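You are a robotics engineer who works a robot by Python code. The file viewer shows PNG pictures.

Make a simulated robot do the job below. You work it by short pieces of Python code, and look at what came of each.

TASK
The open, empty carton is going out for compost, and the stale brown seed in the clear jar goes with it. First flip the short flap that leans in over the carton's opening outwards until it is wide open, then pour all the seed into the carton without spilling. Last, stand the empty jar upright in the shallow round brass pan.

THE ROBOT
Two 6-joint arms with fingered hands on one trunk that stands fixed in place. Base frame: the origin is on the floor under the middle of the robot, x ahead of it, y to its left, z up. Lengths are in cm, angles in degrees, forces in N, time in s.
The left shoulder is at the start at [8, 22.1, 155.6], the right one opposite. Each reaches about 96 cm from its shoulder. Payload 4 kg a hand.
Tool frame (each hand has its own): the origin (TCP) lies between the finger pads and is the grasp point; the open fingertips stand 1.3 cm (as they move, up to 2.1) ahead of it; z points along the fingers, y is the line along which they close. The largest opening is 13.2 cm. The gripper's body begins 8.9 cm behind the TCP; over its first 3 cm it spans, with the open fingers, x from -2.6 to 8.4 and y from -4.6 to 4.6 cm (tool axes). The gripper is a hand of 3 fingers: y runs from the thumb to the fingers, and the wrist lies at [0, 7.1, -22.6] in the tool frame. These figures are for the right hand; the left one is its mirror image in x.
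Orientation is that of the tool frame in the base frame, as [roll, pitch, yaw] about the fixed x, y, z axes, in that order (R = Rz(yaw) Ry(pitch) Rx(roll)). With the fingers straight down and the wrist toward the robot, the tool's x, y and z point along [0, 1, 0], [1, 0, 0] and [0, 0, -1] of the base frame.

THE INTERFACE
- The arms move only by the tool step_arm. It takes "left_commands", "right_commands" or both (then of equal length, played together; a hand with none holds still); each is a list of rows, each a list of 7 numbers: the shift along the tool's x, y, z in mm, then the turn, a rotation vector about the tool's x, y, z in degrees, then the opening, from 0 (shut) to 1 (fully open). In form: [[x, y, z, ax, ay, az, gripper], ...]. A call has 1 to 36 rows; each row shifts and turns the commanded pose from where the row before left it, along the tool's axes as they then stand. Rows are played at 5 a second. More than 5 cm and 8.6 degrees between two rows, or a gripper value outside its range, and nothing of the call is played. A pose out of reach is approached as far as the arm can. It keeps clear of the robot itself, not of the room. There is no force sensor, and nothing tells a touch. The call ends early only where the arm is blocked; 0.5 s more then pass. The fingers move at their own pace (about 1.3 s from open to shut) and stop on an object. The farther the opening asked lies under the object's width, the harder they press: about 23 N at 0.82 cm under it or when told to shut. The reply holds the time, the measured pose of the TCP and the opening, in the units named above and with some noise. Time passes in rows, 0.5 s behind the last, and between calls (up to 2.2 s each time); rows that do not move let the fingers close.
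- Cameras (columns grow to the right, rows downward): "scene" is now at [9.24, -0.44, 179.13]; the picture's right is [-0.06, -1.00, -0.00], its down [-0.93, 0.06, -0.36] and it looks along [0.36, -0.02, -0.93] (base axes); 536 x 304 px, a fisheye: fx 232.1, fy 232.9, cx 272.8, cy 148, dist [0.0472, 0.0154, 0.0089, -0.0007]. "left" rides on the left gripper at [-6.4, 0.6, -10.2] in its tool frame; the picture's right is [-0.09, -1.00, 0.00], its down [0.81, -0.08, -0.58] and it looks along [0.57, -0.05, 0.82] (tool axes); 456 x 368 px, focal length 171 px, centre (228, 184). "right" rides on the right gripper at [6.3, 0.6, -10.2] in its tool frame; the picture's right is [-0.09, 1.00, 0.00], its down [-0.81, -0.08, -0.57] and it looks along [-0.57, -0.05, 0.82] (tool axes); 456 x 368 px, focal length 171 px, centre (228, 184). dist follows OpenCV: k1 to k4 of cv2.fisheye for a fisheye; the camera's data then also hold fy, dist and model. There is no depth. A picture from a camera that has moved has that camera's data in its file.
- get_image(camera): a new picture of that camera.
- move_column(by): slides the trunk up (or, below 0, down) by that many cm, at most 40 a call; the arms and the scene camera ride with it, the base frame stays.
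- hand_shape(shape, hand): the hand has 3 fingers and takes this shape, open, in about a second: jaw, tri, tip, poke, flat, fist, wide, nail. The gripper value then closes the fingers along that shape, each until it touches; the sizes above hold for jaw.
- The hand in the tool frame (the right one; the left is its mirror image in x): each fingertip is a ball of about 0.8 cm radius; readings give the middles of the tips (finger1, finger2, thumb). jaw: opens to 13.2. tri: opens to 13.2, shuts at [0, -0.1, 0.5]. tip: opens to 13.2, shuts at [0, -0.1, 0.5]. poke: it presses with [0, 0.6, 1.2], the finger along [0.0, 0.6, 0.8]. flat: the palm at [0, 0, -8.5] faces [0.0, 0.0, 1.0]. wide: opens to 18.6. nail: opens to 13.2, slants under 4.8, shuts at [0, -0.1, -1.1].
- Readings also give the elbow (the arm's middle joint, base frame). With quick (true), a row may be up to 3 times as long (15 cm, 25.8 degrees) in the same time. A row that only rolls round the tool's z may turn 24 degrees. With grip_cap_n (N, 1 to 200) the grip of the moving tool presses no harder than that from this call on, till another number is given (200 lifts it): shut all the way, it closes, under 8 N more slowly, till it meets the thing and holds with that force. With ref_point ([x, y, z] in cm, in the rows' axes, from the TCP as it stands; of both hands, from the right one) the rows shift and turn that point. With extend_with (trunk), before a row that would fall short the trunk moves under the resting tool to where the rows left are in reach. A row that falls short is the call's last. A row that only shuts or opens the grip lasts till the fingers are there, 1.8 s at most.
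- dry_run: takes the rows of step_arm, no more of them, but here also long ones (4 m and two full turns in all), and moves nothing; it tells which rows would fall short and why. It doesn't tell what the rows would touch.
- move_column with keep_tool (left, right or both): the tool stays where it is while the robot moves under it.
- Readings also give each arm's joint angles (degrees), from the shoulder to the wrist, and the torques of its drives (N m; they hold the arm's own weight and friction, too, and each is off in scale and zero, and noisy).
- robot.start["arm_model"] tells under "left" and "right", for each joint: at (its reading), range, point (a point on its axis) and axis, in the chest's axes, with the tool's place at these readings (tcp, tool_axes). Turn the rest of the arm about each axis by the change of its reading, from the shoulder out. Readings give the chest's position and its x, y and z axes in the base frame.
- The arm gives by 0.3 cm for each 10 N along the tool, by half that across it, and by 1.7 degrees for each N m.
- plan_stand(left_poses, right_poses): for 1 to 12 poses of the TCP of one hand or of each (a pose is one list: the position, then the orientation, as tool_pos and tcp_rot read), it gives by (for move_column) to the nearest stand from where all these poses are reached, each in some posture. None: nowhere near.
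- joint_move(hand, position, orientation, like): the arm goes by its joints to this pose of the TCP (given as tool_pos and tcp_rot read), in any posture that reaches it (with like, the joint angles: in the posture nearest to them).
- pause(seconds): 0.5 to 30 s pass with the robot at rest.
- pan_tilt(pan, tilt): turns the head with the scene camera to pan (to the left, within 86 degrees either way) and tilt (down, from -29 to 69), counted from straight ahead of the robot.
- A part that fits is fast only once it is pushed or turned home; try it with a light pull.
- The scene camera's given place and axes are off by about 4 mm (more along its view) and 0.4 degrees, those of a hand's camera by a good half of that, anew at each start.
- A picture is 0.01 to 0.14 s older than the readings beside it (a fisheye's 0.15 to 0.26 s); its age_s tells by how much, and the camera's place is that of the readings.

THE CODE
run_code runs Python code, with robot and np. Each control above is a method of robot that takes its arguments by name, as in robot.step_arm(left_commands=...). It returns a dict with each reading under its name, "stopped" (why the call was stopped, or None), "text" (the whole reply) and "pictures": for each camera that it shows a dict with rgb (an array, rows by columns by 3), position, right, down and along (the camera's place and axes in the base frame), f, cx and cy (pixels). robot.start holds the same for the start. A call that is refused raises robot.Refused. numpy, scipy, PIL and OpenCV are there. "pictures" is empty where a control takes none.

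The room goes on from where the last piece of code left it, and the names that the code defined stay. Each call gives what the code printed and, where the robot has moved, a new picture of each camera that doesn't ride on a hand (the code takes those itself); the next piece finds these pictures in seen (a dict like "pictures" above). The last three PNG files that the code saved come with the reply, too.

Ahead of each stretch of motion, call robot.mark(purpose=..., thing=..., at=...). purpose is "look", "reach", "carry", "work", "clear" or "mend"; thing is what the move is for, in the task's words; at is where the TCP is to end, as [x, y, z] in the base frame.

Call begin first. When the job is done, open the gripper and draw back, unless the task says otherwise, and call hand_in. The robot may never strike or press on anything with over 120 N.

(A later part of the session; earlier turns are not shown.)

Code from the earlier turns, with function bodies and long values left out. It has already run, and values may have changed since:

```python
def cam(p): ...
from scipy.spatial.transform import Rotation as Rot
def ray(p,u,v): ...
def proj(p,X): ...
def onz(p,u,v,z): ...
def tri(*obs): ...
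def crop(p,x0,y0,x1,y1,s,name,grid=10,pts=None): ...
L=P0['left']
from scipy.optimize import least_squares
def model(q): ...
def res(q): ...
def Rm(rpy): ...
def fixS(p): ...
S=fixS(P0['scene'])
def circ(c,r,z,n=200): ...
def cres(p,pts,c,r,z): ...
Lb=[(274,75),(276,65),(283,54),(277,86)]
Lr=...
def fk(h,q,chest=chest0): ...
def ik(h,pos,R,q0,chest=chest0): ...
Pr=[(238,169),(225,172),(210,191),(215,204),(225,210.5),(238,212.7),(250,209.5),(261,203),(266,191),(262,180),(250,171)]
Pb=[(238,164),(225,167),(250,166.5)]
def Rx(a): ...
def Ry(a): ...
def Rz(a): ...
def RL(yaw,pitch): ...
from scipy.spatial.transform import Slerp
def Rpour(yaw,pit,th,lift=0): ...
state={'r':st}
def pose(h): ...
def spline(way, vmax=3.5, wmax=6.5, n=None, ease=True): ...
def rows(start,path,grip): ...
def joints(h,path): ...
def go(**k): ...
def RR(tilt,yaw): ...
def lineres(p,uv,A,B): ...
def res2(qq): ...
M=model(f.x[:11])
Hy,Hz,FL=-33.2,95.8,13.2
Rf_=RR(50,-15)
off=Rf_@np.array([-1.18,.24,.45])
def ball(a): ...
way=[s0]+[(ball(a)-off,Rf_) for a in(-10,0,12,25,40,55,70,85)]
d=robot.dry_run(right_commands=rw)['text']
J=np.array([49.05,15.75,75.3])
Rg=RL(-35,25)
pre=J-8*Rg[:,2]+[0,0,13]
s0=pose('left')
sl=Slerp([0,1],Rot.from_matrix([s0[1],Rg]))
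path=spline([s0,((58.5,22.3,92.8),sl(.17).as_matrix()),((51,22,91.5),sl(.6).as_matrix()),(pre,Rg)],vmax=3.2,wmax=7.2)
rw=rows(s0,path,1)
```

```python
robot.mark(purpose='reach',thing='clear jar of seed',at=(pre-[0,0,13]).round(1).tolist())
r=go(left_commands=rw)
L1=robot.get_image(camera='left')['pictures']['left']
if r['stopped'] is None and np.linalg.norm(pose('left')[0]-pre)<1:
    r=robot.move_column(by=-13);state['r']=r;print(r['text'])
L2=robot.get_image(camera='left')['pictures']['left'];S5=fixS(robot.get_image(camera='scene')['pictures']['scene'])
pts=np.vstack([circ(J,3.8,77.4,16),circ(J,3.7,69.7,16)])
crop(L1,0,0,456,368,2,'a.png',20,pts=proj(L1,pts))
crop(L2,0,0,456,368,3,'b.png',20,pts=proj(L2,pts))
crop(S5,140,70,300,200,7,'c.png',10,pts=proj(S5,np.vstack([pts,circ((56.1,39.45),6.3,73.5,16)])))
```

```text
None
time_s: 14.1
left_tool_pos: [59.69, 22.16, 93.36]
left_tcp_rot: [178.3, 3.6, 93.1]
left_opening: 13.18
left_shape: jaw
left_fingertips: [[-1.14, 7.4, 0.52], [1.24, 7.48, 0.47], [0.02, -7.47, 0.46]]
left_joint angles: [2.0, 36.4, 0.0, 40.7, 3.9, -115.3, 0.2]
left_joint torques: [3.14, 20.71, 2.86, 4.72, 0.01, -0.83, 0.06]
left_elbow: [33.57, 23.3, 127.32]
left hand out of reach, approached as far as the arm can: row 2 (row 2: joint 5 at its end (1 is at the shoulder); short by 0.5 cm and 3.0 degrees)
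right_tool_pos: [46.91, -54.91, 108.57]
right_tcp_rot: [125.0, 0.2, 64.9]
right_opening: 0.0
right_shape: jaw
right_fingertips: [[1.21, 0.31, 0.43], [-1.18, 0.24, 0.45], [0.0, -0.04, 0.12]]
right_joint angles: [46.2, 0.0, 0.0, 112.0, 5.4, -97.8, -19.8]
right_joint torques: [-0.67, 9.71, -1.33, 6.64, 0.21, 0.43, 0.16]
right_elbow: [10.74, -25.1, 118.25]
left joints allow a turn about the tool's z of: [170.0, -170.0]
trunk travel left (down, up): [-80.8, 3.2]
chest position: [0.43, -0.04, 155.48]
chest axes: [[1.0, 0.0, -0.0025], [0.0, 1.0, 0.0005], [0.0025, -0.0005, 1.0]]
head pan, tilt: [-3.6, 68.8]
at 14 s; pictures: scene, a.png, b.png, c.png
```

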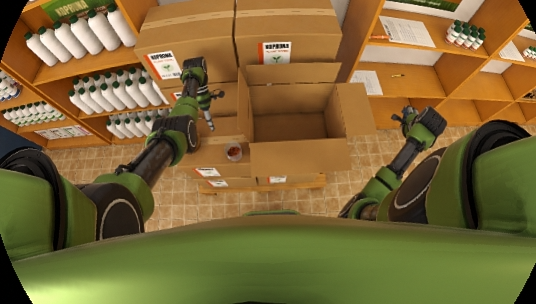

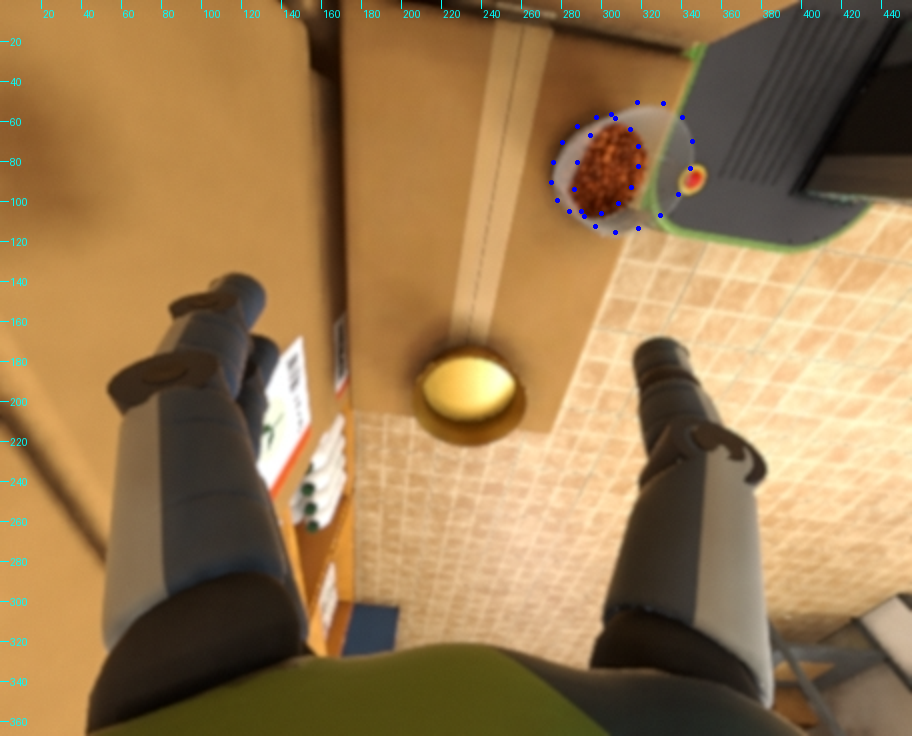

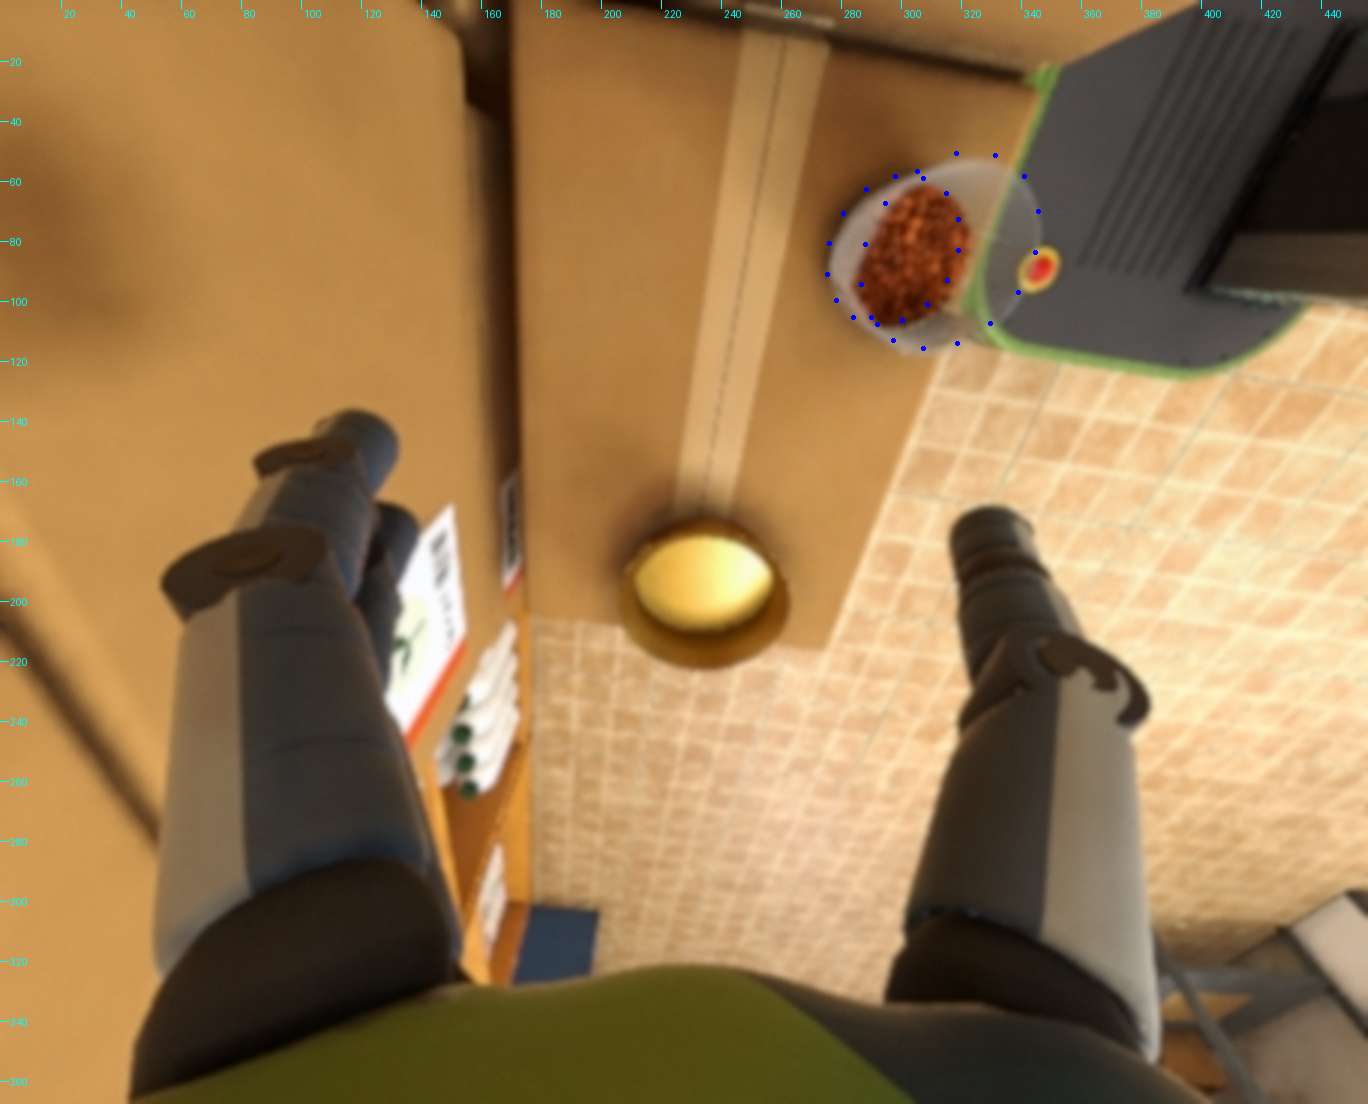

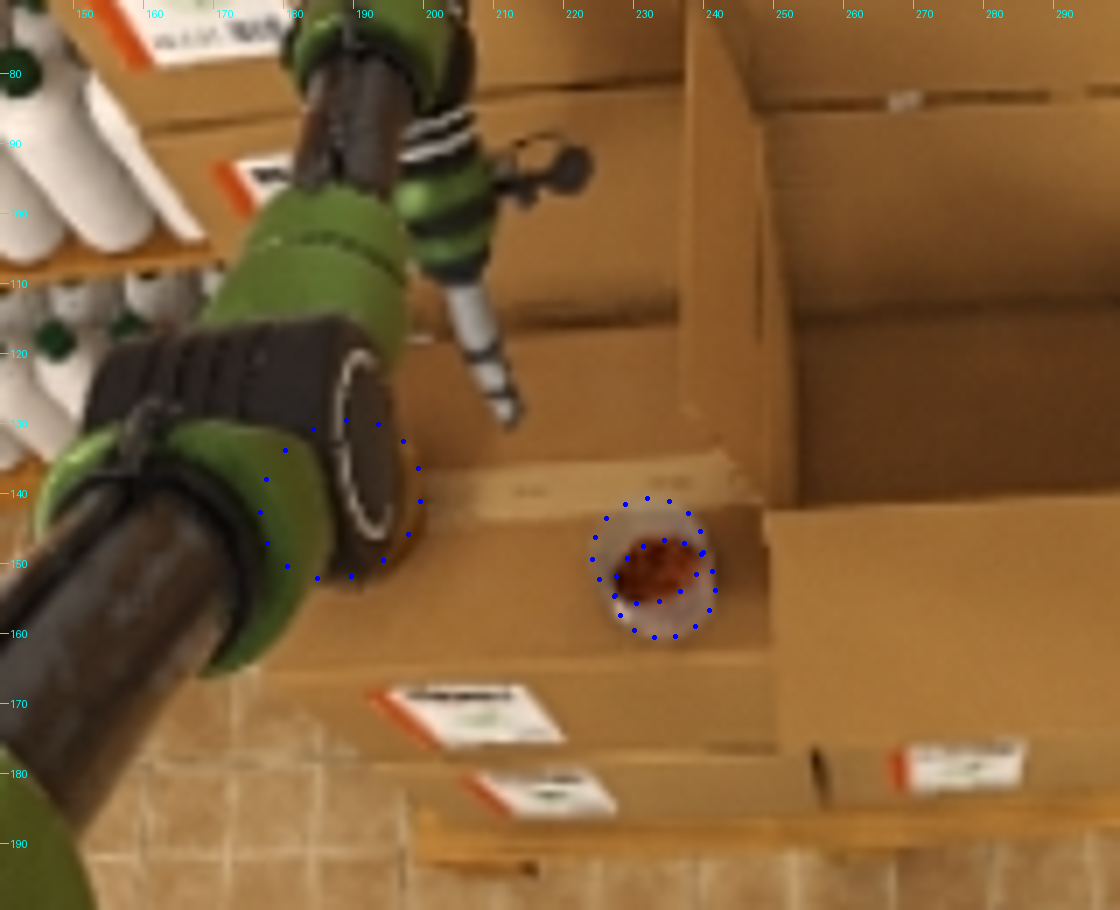

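```python
s0=pose('left')
print(robot.dry_run(left_commands=[[0,0,0,0,0,0,1]])['text'])
print([(s0[0]+s0[1]@np.array(v)).round(1) for v in state['r']['left_fingertips']])
ch=np.array(state['r']['chest position'])
qa,_=ik('left',s0[0],s0[1],state['r']['left_joint angles'],ch); qb,_=ik('left',pre,Rg,[34,-10,0,77,64,-102,-12],ch)
way=[s0]
for t in [.15,.3,.5,.75]:
    q=qa+(qb-qa)*t; q[5]=qa[5]+(qb[5]-qa[5])*(1-(1-t)**4)
    p,R,_=fk('left',q,ch); way.append((p,Rot.from_matrix(R).as_matrix()))
way.append((pre,Rg))
path=spline(way,vmax=3.2,wmax=7.0)
joints('left',path)
rw=rows(s0,path,1)
print(robot.dry_run(left_commands=rw)['text'])
for p,R in path:
    print([ (p+R@np.array(v)).round(1).tolist() for v in [(1.2,8.2,.5),(0,-8.3,.5),(-8.4,.6,-10.2)]])
```

```text
every row is in reach
left fingertips at the last pose, as now bent (base frame): [[67.1, 21.4, 93.3], [66.9, 23.8, 93.2], [52.1, 21.8, 92.9]]
[array([67.2, 21.4, 93.1]), array([67.1, 23.8, 93. ]), array([52.2, 21.7, 92.7])]
[59.5 22.2 92.6] [   3.   36.    0.   39.    6. -113.    0.] 0.0
[58.9 22.4 91.2] [   5.   34.    0.   42.    9. -110.   -1.] 0.0
[57.9 22.4 89.5] [   7.   30.    0.   45.   14. -108.   -2.] 0.0
[56.7 22.4 88.2] [  10.   26.    0.   48.   19. -106.   -3.] 0.0
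[55.3 22.4 87.3] [  12.   22.    0.   51.   23. -104.   -4.] 0.0
[53.7 22.3 86.7] [  15.   18.    0.   54.   28. -103.   -5.] 0.0
[52.  22.  86.4] [  18.   14.    0.   58.   33. -102.   -6.] 0.0
[50.4 21.7 86.6] [  20.   10.    0.   61.   38. -102.   -7.] 0.0
[48.8 21.3 87.1] [  23.    6.    0.   64.   43. -102.   -8.] 0.0
[47.3 20.9 87.7] [  26.    2.    0.   67.   48. -102.   -9.] 0.0
[45.9 20.6 88.6] [  29.   -2.    0.   70.   53. -101.  -10.] 0.0
[44.5 20.3 89.9] [  31.   -6.    0.   74.   58. -102.  -11.] 0.0
[43.5 20.  91.1] [  33.   -9.    0.   76.   62. -102.  -12.] 0.0
[43.1 19.9 91.7] [  34.  -10.    0.   77.   64. -102.  -12.] 0.0
rows 14 max mm 19.2 max deg 6.5
every row is in reach
left fingertips at the last pose, as now bent (base frame): [[48.1, 25.5, 92.7], [47.2, 26.1, 90.5], [39.0, 13.7, 91.7]]
[[67.6, 24.0, 92.4], [51.2, 21.6, 91.7], [60.1, 14.8, 103.6]]
[[66.9, 24.5, 91.1], [50.7, 21.3, 90.0], [59.4, 15.7, 102.6]]
[[65.8, 25.0, 89.7], [49.9, 20.8, 88.1], [58.3, 16.7, 101.5]]
[[64.4, 25.5, 88.4], [48.8, 20.1, 86.6], [56.9, 17.8, 100.6]]
[[62.7, 26.0, 87.5], [47.6, 19.5, 85.7], [55.3, 18.8, 100.1]]
[[60.9, 26.4, 86.8], [46.3, 18.7, 85.1], [53.5, 19.7, 99.7]]
[[59.0, 26.6, 86.4], [45.0, 17.8, 84.9], [51.6, 20.6, 99.6]]
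[[57.1, 26.7, 86.4], [43.8, 16.9, 85.2], [49.6, 21.3, 99.8]]
[[55.1, 26.7, 86.7], [42.5, 16.0, 85.9], [47.5, 21.9, 100.2]]
[[53.2, 26.7, 87.1], [41.4, 15.1, 86.7], [45.4, 22.5, 100.7]]
[[51.4, 26.7, 87.8], [40.4, 14.3, 87.8], [43.3, 23.0, 101.3]]
[[49.6, 26.7, 88.8], [39.6, 13.6, 89.4], [41.1, 23.4, 102.3]]
[[48.4, 26.7, 89.9], [39.0, 13.1, 90.8], [39.5, 23.6, 103.2]]
[[47.8, 26.7, 90.4], [38.7, 12.8, 91.5], [38.8, 23.7, 103.6]]
at 14 s; pictures: scene
```

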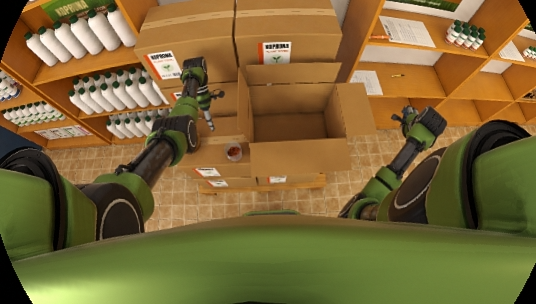

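```python
pre=J-8*Rg[:,2]+[0,0,12.5]
qb,_=ik('left',pre,Rg,qb,ch)
way=[s0]
for t,z in [(.15,91.2),(.3,90.6),(.5,90.6),(.75,90.8)]:
    q=qa+(qb-qa)*t; q[5]=qa[5]+(qb[5]-qa[5])*(1-(1-t)**4)
    p,R,_=fk('left',q,ch); p[2]=z; way.append((p,Rot.from_matrix(R).as_matrix()))
way.append((pre,Rg))
path=spline(way,vmax=3.2,wmax=7.0)
joints('left',path)
rw=rows(s0,path,1)
d=robot.dry_run(left_commands=rw)['text'];print(d)
j6=[];q=qa
for p,R in path: q,_=ik('left',p,R,q,ch); j6.append(q[5])
if 'every row is in reach' in d and min(j6[1:])>-113:
    robot.mark(purpose='reach',thing='clear jar of seed',at=(pre-[0,0,12.5]).round(1).tolist())
    r=go(left_commands=rw)
    L1=robot.get_image(camera='left')['pictures']['left']
    if r['stopped'] is None and np.linalg.norm(pose('left')[0]-pre)<1:
        r=robot.move_column(by=-12.5);state['r']=r;print(r['text'])
    L2=robot.get_image(camera='left')['pictures']['left'];S5=fixS(robot.get_image(camera='scene')['pictures']['scene'])
    crop(L1,0,0,456,368,2,'a.png',20,pts=proj(L1,pts))
    crop(L2,0,0,456,368,3,'b.png',20,pts=proj(L2,pts))
    crop(S5,140,70,300,200,7,'c.png',10,pts=proj(S5,np.vstack([pts,circ((56.1,39.45),6.3,73.5,16)])))
```

```text
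[59.5 22.2 92.8] [   3.   36.    0.   40.    6. -113.    0.] 0.0
[58.9 22.4 91.9] [   5.   33.    0.   44.    9. -112.   -0.] 0.0
[58.  22.4 91.1] [   7.   28.    0.   50.   14. -111.   -1.] 0.0
[56.7 22.4 90.7] [  10.   24.    0.   55.   19. -111.   -1.] 0.0
[55.3 22.4 90.6] [  12.   20.    0.   61.   24. -111.   -1.] 0.0
[53.7 22.3 90.6] [  15.   15.    0.   65.   30. -110.   -1.] 0.0
[52.1 22.  90.6] [  18.   11.    0.   69.   35. -109.   -1.] 0.0
[50.4 21.7 90.6] [  21.    7.    0.   72.   40. -108.   -2.] 0.0
[48.8 21.3 90.7] [  23.    4.    0.   74.   45. -107.   -3.] 0.0
[47.3 20.9 90.8] [  26.   -0.    0.   76.   49. -106.   -5.] 0.0
[45.9 20.6 90.9] [  29.   -4.    0.   76.   54. -104.   -7.] 0.0
[44.5 20.3 91. ] [  31.   -7.    0.   77.   58. -103.  -10.] 0.0
[43.5 20.  91.1] [  33.   -9.    0.   76.   62. -102.  -12.] 0.0
[43.1 19.9 91.2] [  34.  -10.    0.   76.   63. -101.  -13.] 0.0
rows 14 max mm 16.7 max deg 6.5
every row is in reach
left fingertips at the last pose, as now bent (base frame): [[48.0, 25.5, 92.2], [47.2, 26.1, 90.0], [39.0, 13.7, 91.2]]
None
time_s: 18.1
left_tool_pos: [42.95, 20.11, 91.36]
left_tcp_rot: [-179.8, 65.1, 144.9]
left_opening: 13.18
left_shape: jaw
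left_fingertips: [[-1.14, 7.4, 0.52], [1.24, 7.48, 0.47], [0.02, -7.47, 0.46]]
left_joint angles: [35.1, -9.8, 0.0, 76.3, 63.1, -102.3, -13.8]
left_joint torques: [2.97, 4.03, 2.08, 4.69, 0.57, -0.78, -0.07]
left_elbow: [5.84, 20.6, 117.84]
right_tool_pos: [46.89, -54.9, 108.59]
right_tcp_rot: [125.0, 0.2, 64.9]
right_opening: 0.0
right_shape: jaw
right_fingertips: [[1.21, 0.31, 0.43], [-1.18, 0.24, 0.45], [0.0, -0.04, 0.12]]
right_joint angles: [46.0, 0.2, 0.0, 111.8, 5.3, -97.8, -19.7]
right_joint torques: [-0.99, 8.78, -2.08, 6.18, 0.23, 0.42, 0.2]
right_elbow: [11.12, -24.87, 118.15]
left joints allow a turn about the tool's z of: [160.0, -160.0]
trunk travel left (down, up): [-80.8, 3.2]
chest position: [0.11, -0.08, 155.58]
chest axes: [[1.0, 0.0, -0.0012], [0.0, 1.0, 0.0004], [0.0012, -0.0004, 1.0]]
head pan, tilt: [-3.6, 68.8]
time_s: 20.2
left_tool_pos: [42.93, 20.02, 78.8]
left_tcp_rot: [-179.8, 65.1, 144.9]
left_opening: 13.18
left_shape: jaw
left_fingertips: [[-1.14, 7.4, 0.52], [1.24, 7.48, 0.47], [0.02, -7.47, 0.46]]
left_joint angles: [35.1, -10.0, 0.0, 76.5, 63.1, -102.3, -13.7]
left_joint torques: [2.8, 4.3, 2.23, 4.5, 0.54, -0.5, -0.16]
left_elbow: [5.8, 20.38, 105.52]
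right_tool_pos: [46.92, -55.07, 95.98]
right_tcp_rot: [125.0, 0.2, 64.8]
right_opening: 0.0
right_shape: jaw
right_fingertips: [[1.21, 0.31, 0.43], [-1.18, 0.24, 0.45], [0.0, -0.04, 0.12]]
right_joint angles: [46.1, 0.2, 0.0, 111.9, 5.3, -97.9, -19.7]
right_joint torques: [-0.76, 8.72, -1.54, 5.97, 0.3, 0.5, 0.1]
right_elbow: [10.68, -24.89, 105.67]
trunk travel left (down, up): [-68.3, 15.7]
chest position: [0.16, -0.08, 143.04]
chest axes: [[1.0, 0.0, -0.0012], [0.0, 1.0, 0.0004], [0.0012, -0.0004, 1.0]]
head pan, tilt: [-3.6, 68.8]
at 20 s; pictures: scene, a.png, b.png, c.png
```

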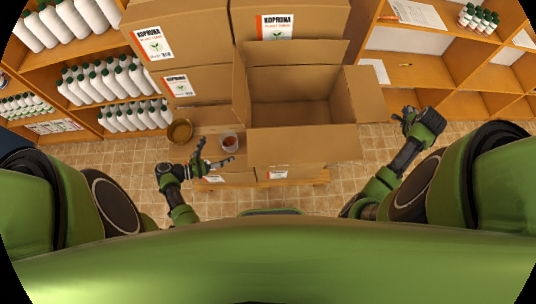

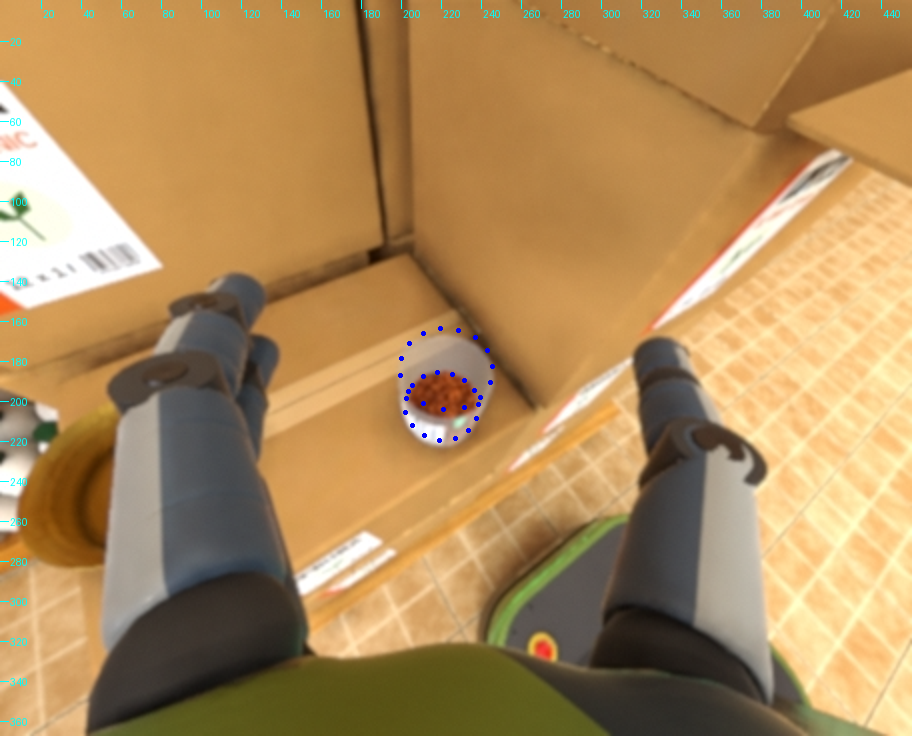

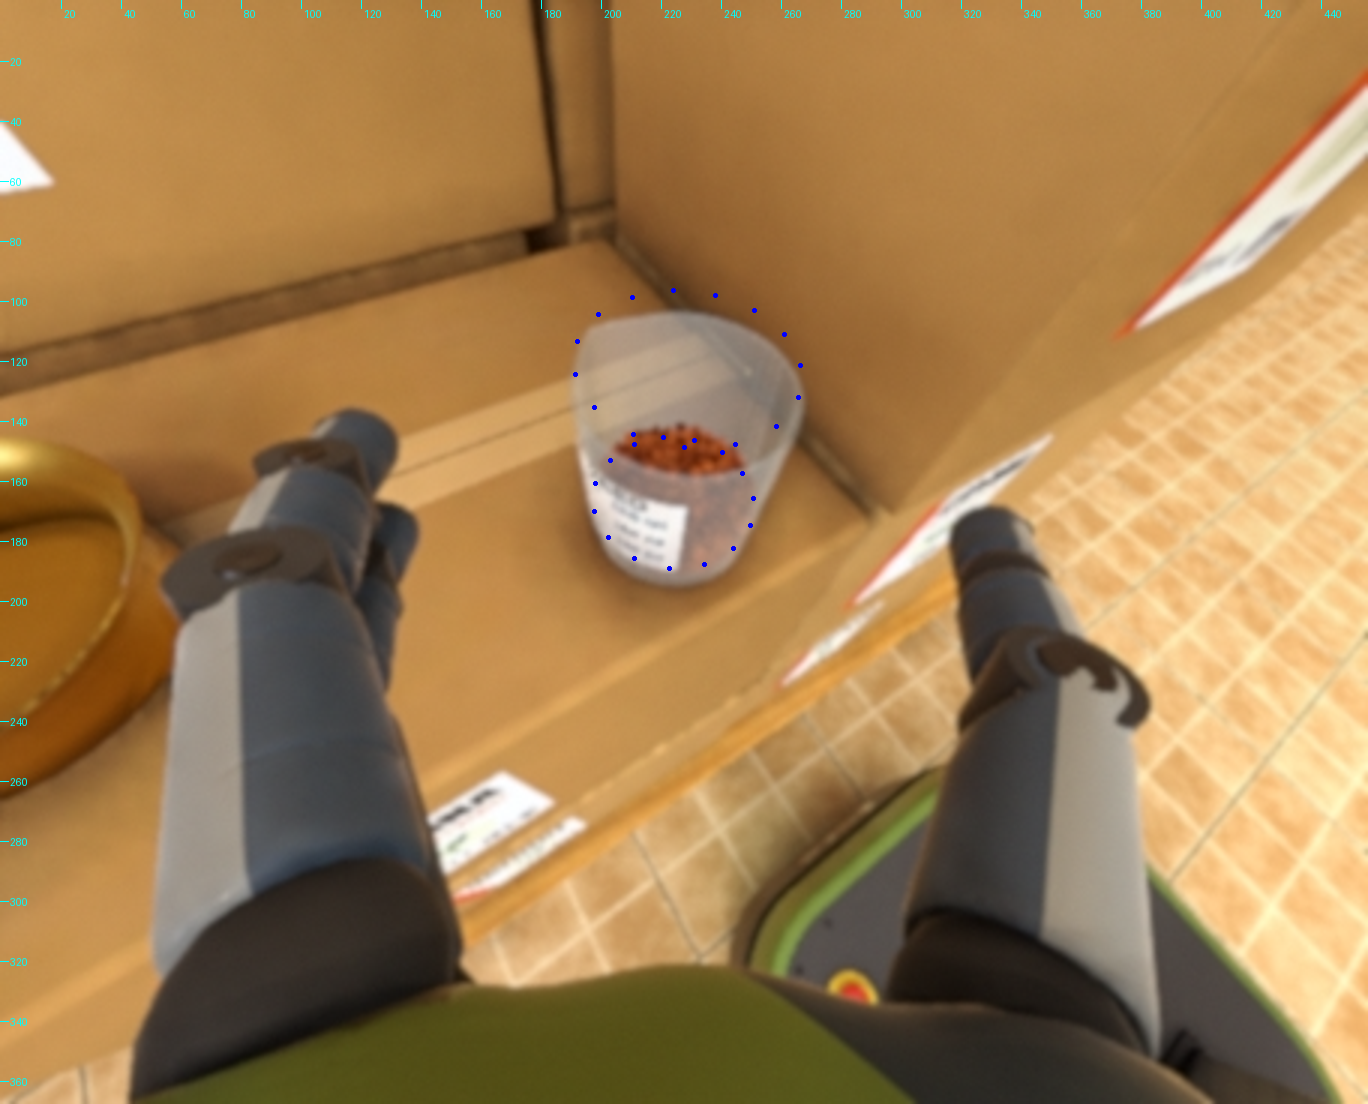

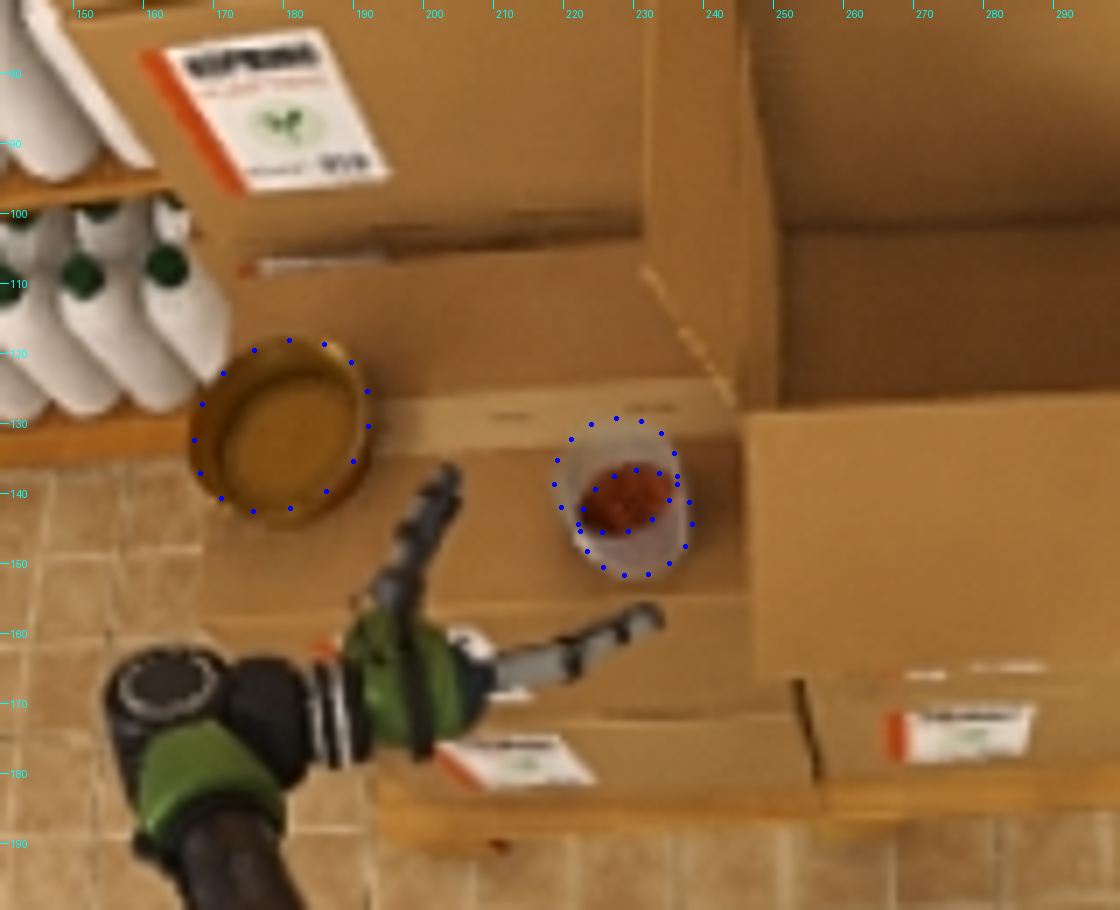

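```python
crop(L2,175,90,285,205,9,'a.png',10)
crop(L1,185,155,260,230,13,'b.png',10)
crop(L2,0,130,90,280,7,'c.png',10)
```

```text
at 20 s; pictures: a.png, b.png, c.png
```

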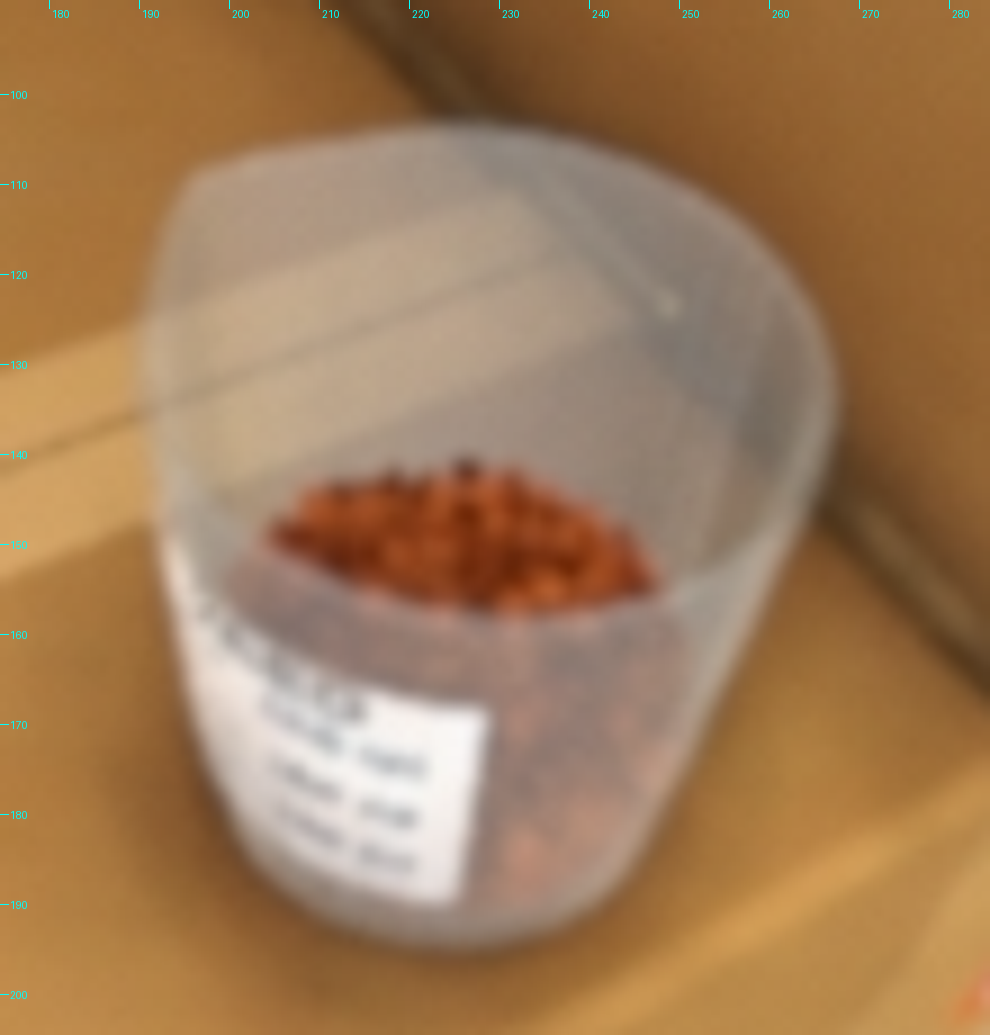

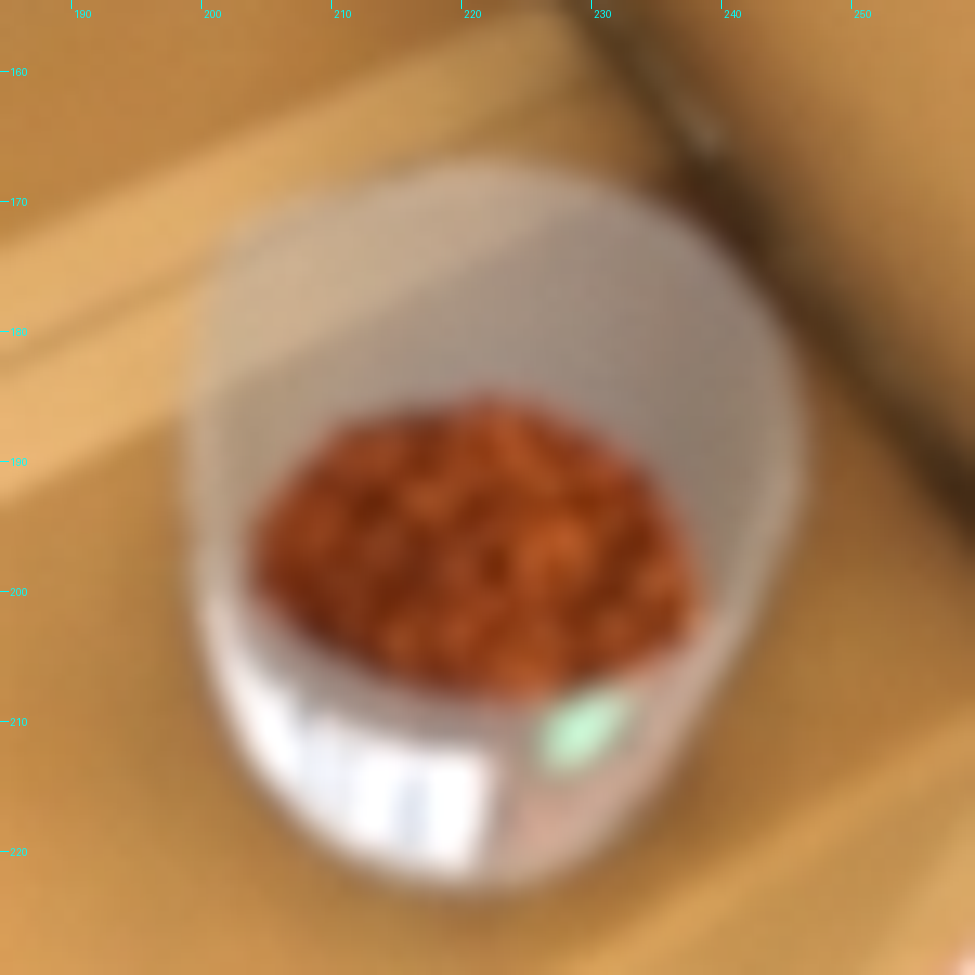

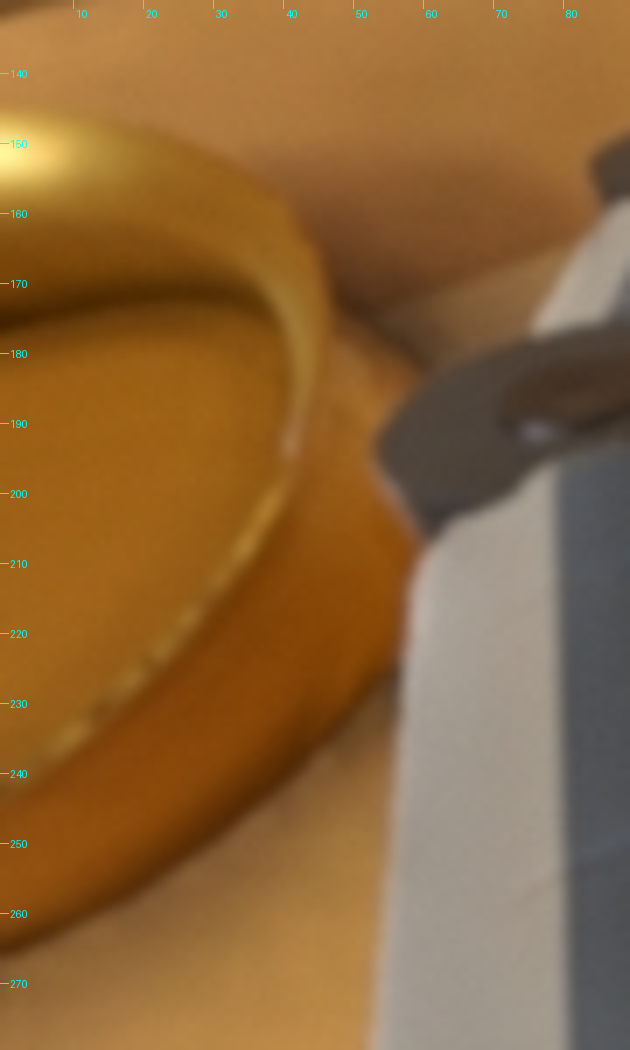

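```python
L2r=[(225,103),(240,105.5),(253,111.5),(263,121),(267.7,133),(263,146),(252,154),(240,157.7),(229,158),(215,155.5),(203,150),(190,131)]
L2b=[(203,186),(212,192.5),(225,195.3),(236,192.7),(244,187)]
L1r=[(221,166.3),(232,168.5),(241,175),(246.3,187),(244,197),(235,205.5),(224,208.7),(212,206),(203,199.5),(198.6,188)]
L1b=[(204,215),(211,221),(220,223.3),(228,222),(235,215.5)]
Lr2=[x for x in Lr if x not in[(283,83)]]
def rj(q):
    c=q[:2];rb,rt,zt,zb=q[2:6]
    return np.array(cres(L,Lb,c,rb,zb)+cres(L,Lr2,c,rt,zt)+cres(L1,L1b,c,rb,zb)+cres(L1,L1r,c,rt,zt)+cres(L2,L2b,c,rb,zb)+cres(L2,L2r,c,rt,zt))
f=least_squares(rj,[49,15.5,3.7,3.8,77,69]);print(f.x.round(2),np.sqrt(np.mean(f.fun**2)).round(2),f.fun.round(1)); JF=f.x
print('spout',onz(L2,195,108.5,JF[4]), onz(L1,201,173,JF[4]))
P2r=[(2,145),(20,147.5),(35,154.5),(45,165),(46.5,176),(42,198),(34,211),(22,226),(5,241)]
P2b=[(2,265),(20,256.5),(40,241),(54,226)]
P5r=[(166.6,132),(169,124.5),(175,119),(181,117.7),(187,119),(191.5,124),(168,138.5)]
P5b=[(175,144.3),(180,145),(186,143),(191,138)]
def rp(q):
    c=q[:2];rt,zt,rb,zb=q[2:6]
    return np.array(cres(L,Pr,c,rt,zt)+cres(L,Pb,c,rb,zb)+cres(L2,P2r,c,rt,zt)+cres(L2,P2b,c,rb,zb)+cres(S5,P5r,c,rt,zt)+cres(S5,P5b,c,rb,zb))
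f=least_squares(rp,[56,39,6.3,73,5.8,69]);print(f.x.round(2),np.sqrt(np.mean(f.fun**2)).round(2),f.fun.round(1)); PF=f.x
print('carton corner',tri((L1,271,203),(L2,292,172),(L,344,10)))
print('left flap',tri((S5,231,107),(S,237,128),(L1,431,-20))[0], tri((L1,376,63),(S5,245,127),(S,248.5,141)))
print('near flap corner', tri((L1,394,58),(S5,246,132),(S,249,145)))
crop(S5,220,20,400,180,6,'a.png',10,pts=proj(S5,np.array([M[n] for n in M])))
```

```text
[48.77 15.87  3.67  3.95 76.68 68.38] 0.56 [-0.3  0.1  0.4 -1.2 -0.2 -0.8 -0.7  0.6  0.6  0.7  0.9  0.3 -0.5 -1.9
 -0.4 -0.8  1.1  0.5  0.2  0.4 -0.3  0.8  0.4 -0.1 -0.2 -0.5 -0.6 -0.1
 -0.2  0.3  0.3  0.3  0.  -0.1 -0.5 -0.5  0.4 -0.2 -0.4 -0.3  0.4  0.2
 -0.1  0.1 -0.1  0.2  0.7  0.4]
spout [53.00873011 17.57862755 76.67768332] [52.89861068 17.73071169 76.67768332]
[56.04 40.24  6.59 72.48  5.67 68.58] 0.62 [-0.4 -0.6 -0.3 -0.3 -0.5 -0.3 -1.   0.4  0.3 -0.5 -0.5 -0.3 -0.1  0.4
  0.9  0.2 -0.4 -0.2 -0.8 -0.   0.1  0.7  0.8  0.4  0.5 -0.2 -0.1 -0.5
  0.5  1.4  1.2  1.1  0.8 -0.9  0.  -0.6 -0.8 -0.4]
carton corner (array([43.75,  6.95, 68.61]), [0.55, 0.11, 0.49])
left flap [ 46.18   9.62 101.77] (array([44.14,  6.32, 95.74]), [0.38, 0.1, 0.32])
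near flap corner (array([42.63,  6.13, 96.08]), [0.4, 0.43, 0.03])
at 20 s; pictures: a.png
```

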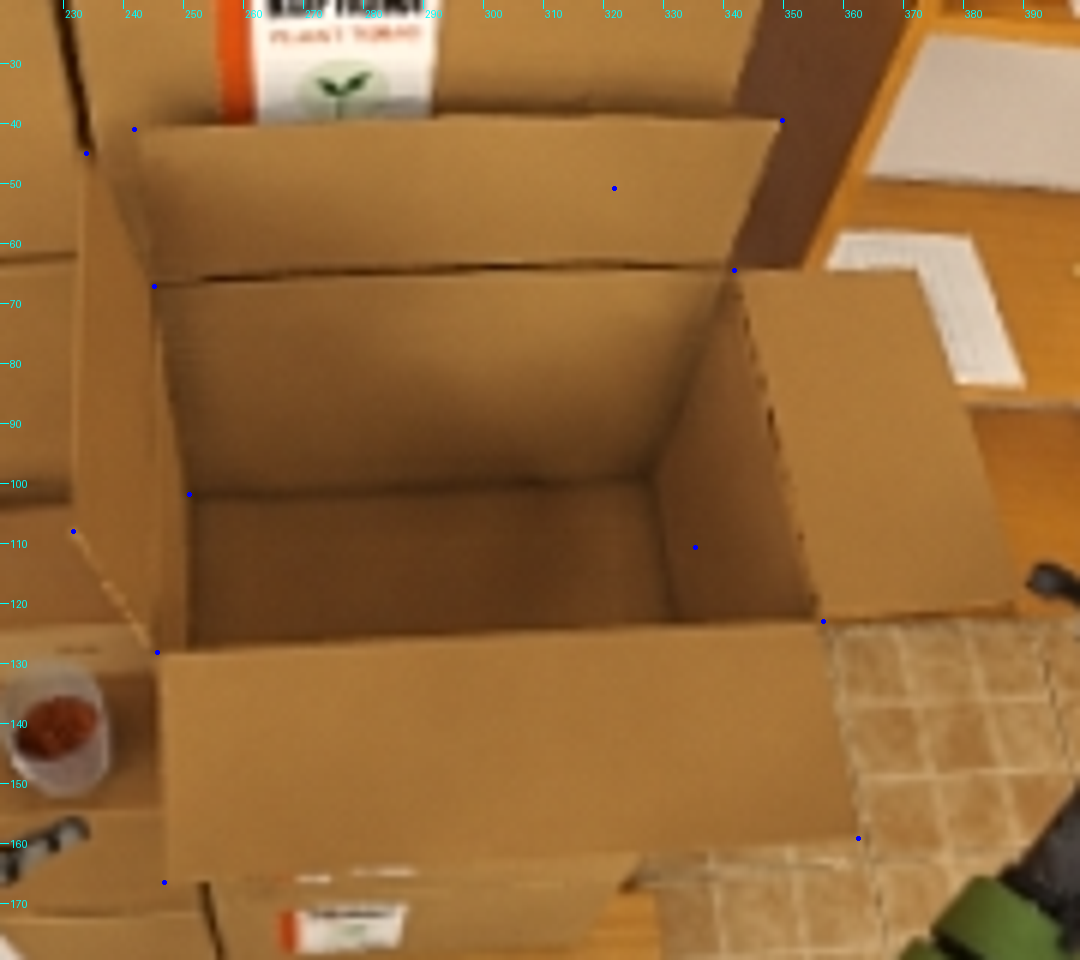

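```python
zh=Rz(-35)@np.array([1,0,0])
G=np.array([JF[0],JF[1],74.6])-0.2*zh
s0=pose('left')
path=spline([s0,(G,Rg)],vmax=2.0)
g=list(np.linspace(1,.84,len(path)))
path+= [path[-1]]; g+=[0]
rw=rows(s0,path,np.array(g)); rw[-1]=[0,0,0,0,0,0,0]
d=robot.dry_run(left_commands=rw)['text'];print(d)
if 'every row is in reach' in d:
    robot.mark(purpose='reach',thing='clear jar of seed',at=G.round(1).tolist())
    r=go(left_commands=rw)
    L3=robot.get_image(camera='left')['pictures']['left'];S6=fixS(robot.get_image(camera='scene')['pictures']['scene'])
    pts=np.vstack([circ(JF,JF[3],JF[4],16),circ(JF,JF[2],JF[5],16)])
    crop(L3,0,0,456,368,3,'b.png',20,pts=proj(L3,pts))
    crop(S6,160,90,280,200,8,'c.png',10)
```

```text
rows 8 max mm 15.6 max deg 0.1
every row is in reach
left fingertips at the last pose, as now bent (base frame): [[53.7, 21.5, 75.4], [52.9, 22.1, 73.3], [44.7, 9.7, 74.4]]
None
time_s: 24.3
left_tool_pos: [48.66, 16.07, 74.57]
left_tcp_rot: [179.3, 64.8, 144.6]
left_opening: 6.87
left_shape: jaw
left_fingertips: [[-1.18, 4.41, 0.52], [1.15, 4.67, 0.54], [0.01, -4.08, 0.32]]
left_joint angles: [22.3, -1.3, 0.0, 59.6, 68.6, -87.9, -16.5]
left_joint torques: [2.93, 6.53, 2.61, 5.66, 0.56, -0.67, 0.03]
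left_elbow: [10.79, 23.13, 105.85]
right_tool_pos: [46.93, -55.06, 95.93]
right_tcp_rot: [125.0, 0.2, 64.9]
right_opening: 0.0
right_shape: jaw
right_fingertips: [[1.21, 0.31, 0.43], [-1.18, 0.24, 0.45], [0.0, -0.04, 0.12]]
right_joint angles: [46.1, 0.1, 0.0, 111.9, 5.3, -97.8, -19.7]
right_joint torques: [-0.51, 9.06, -1.67, 6.38, 0.22, 0.46, 0.13]
right_elbow: [10.68, -24.89, 105.67]
left joints allow a turn about the tool's z of: [150.0, -140.0]
trunk travel left (down, up): [-68.3, 15.7]
chest position: [0.2, -0.08, 143.04]
chest axes: [[1.0, 0.0, -0.0015], [0.0, 1.0, 0.0004], [0.0015, -0.0004, 1.0]]
head pan, tilt: [-3.6, 68.8]
at 24 s; pictures: scene, b.png, c.png
```

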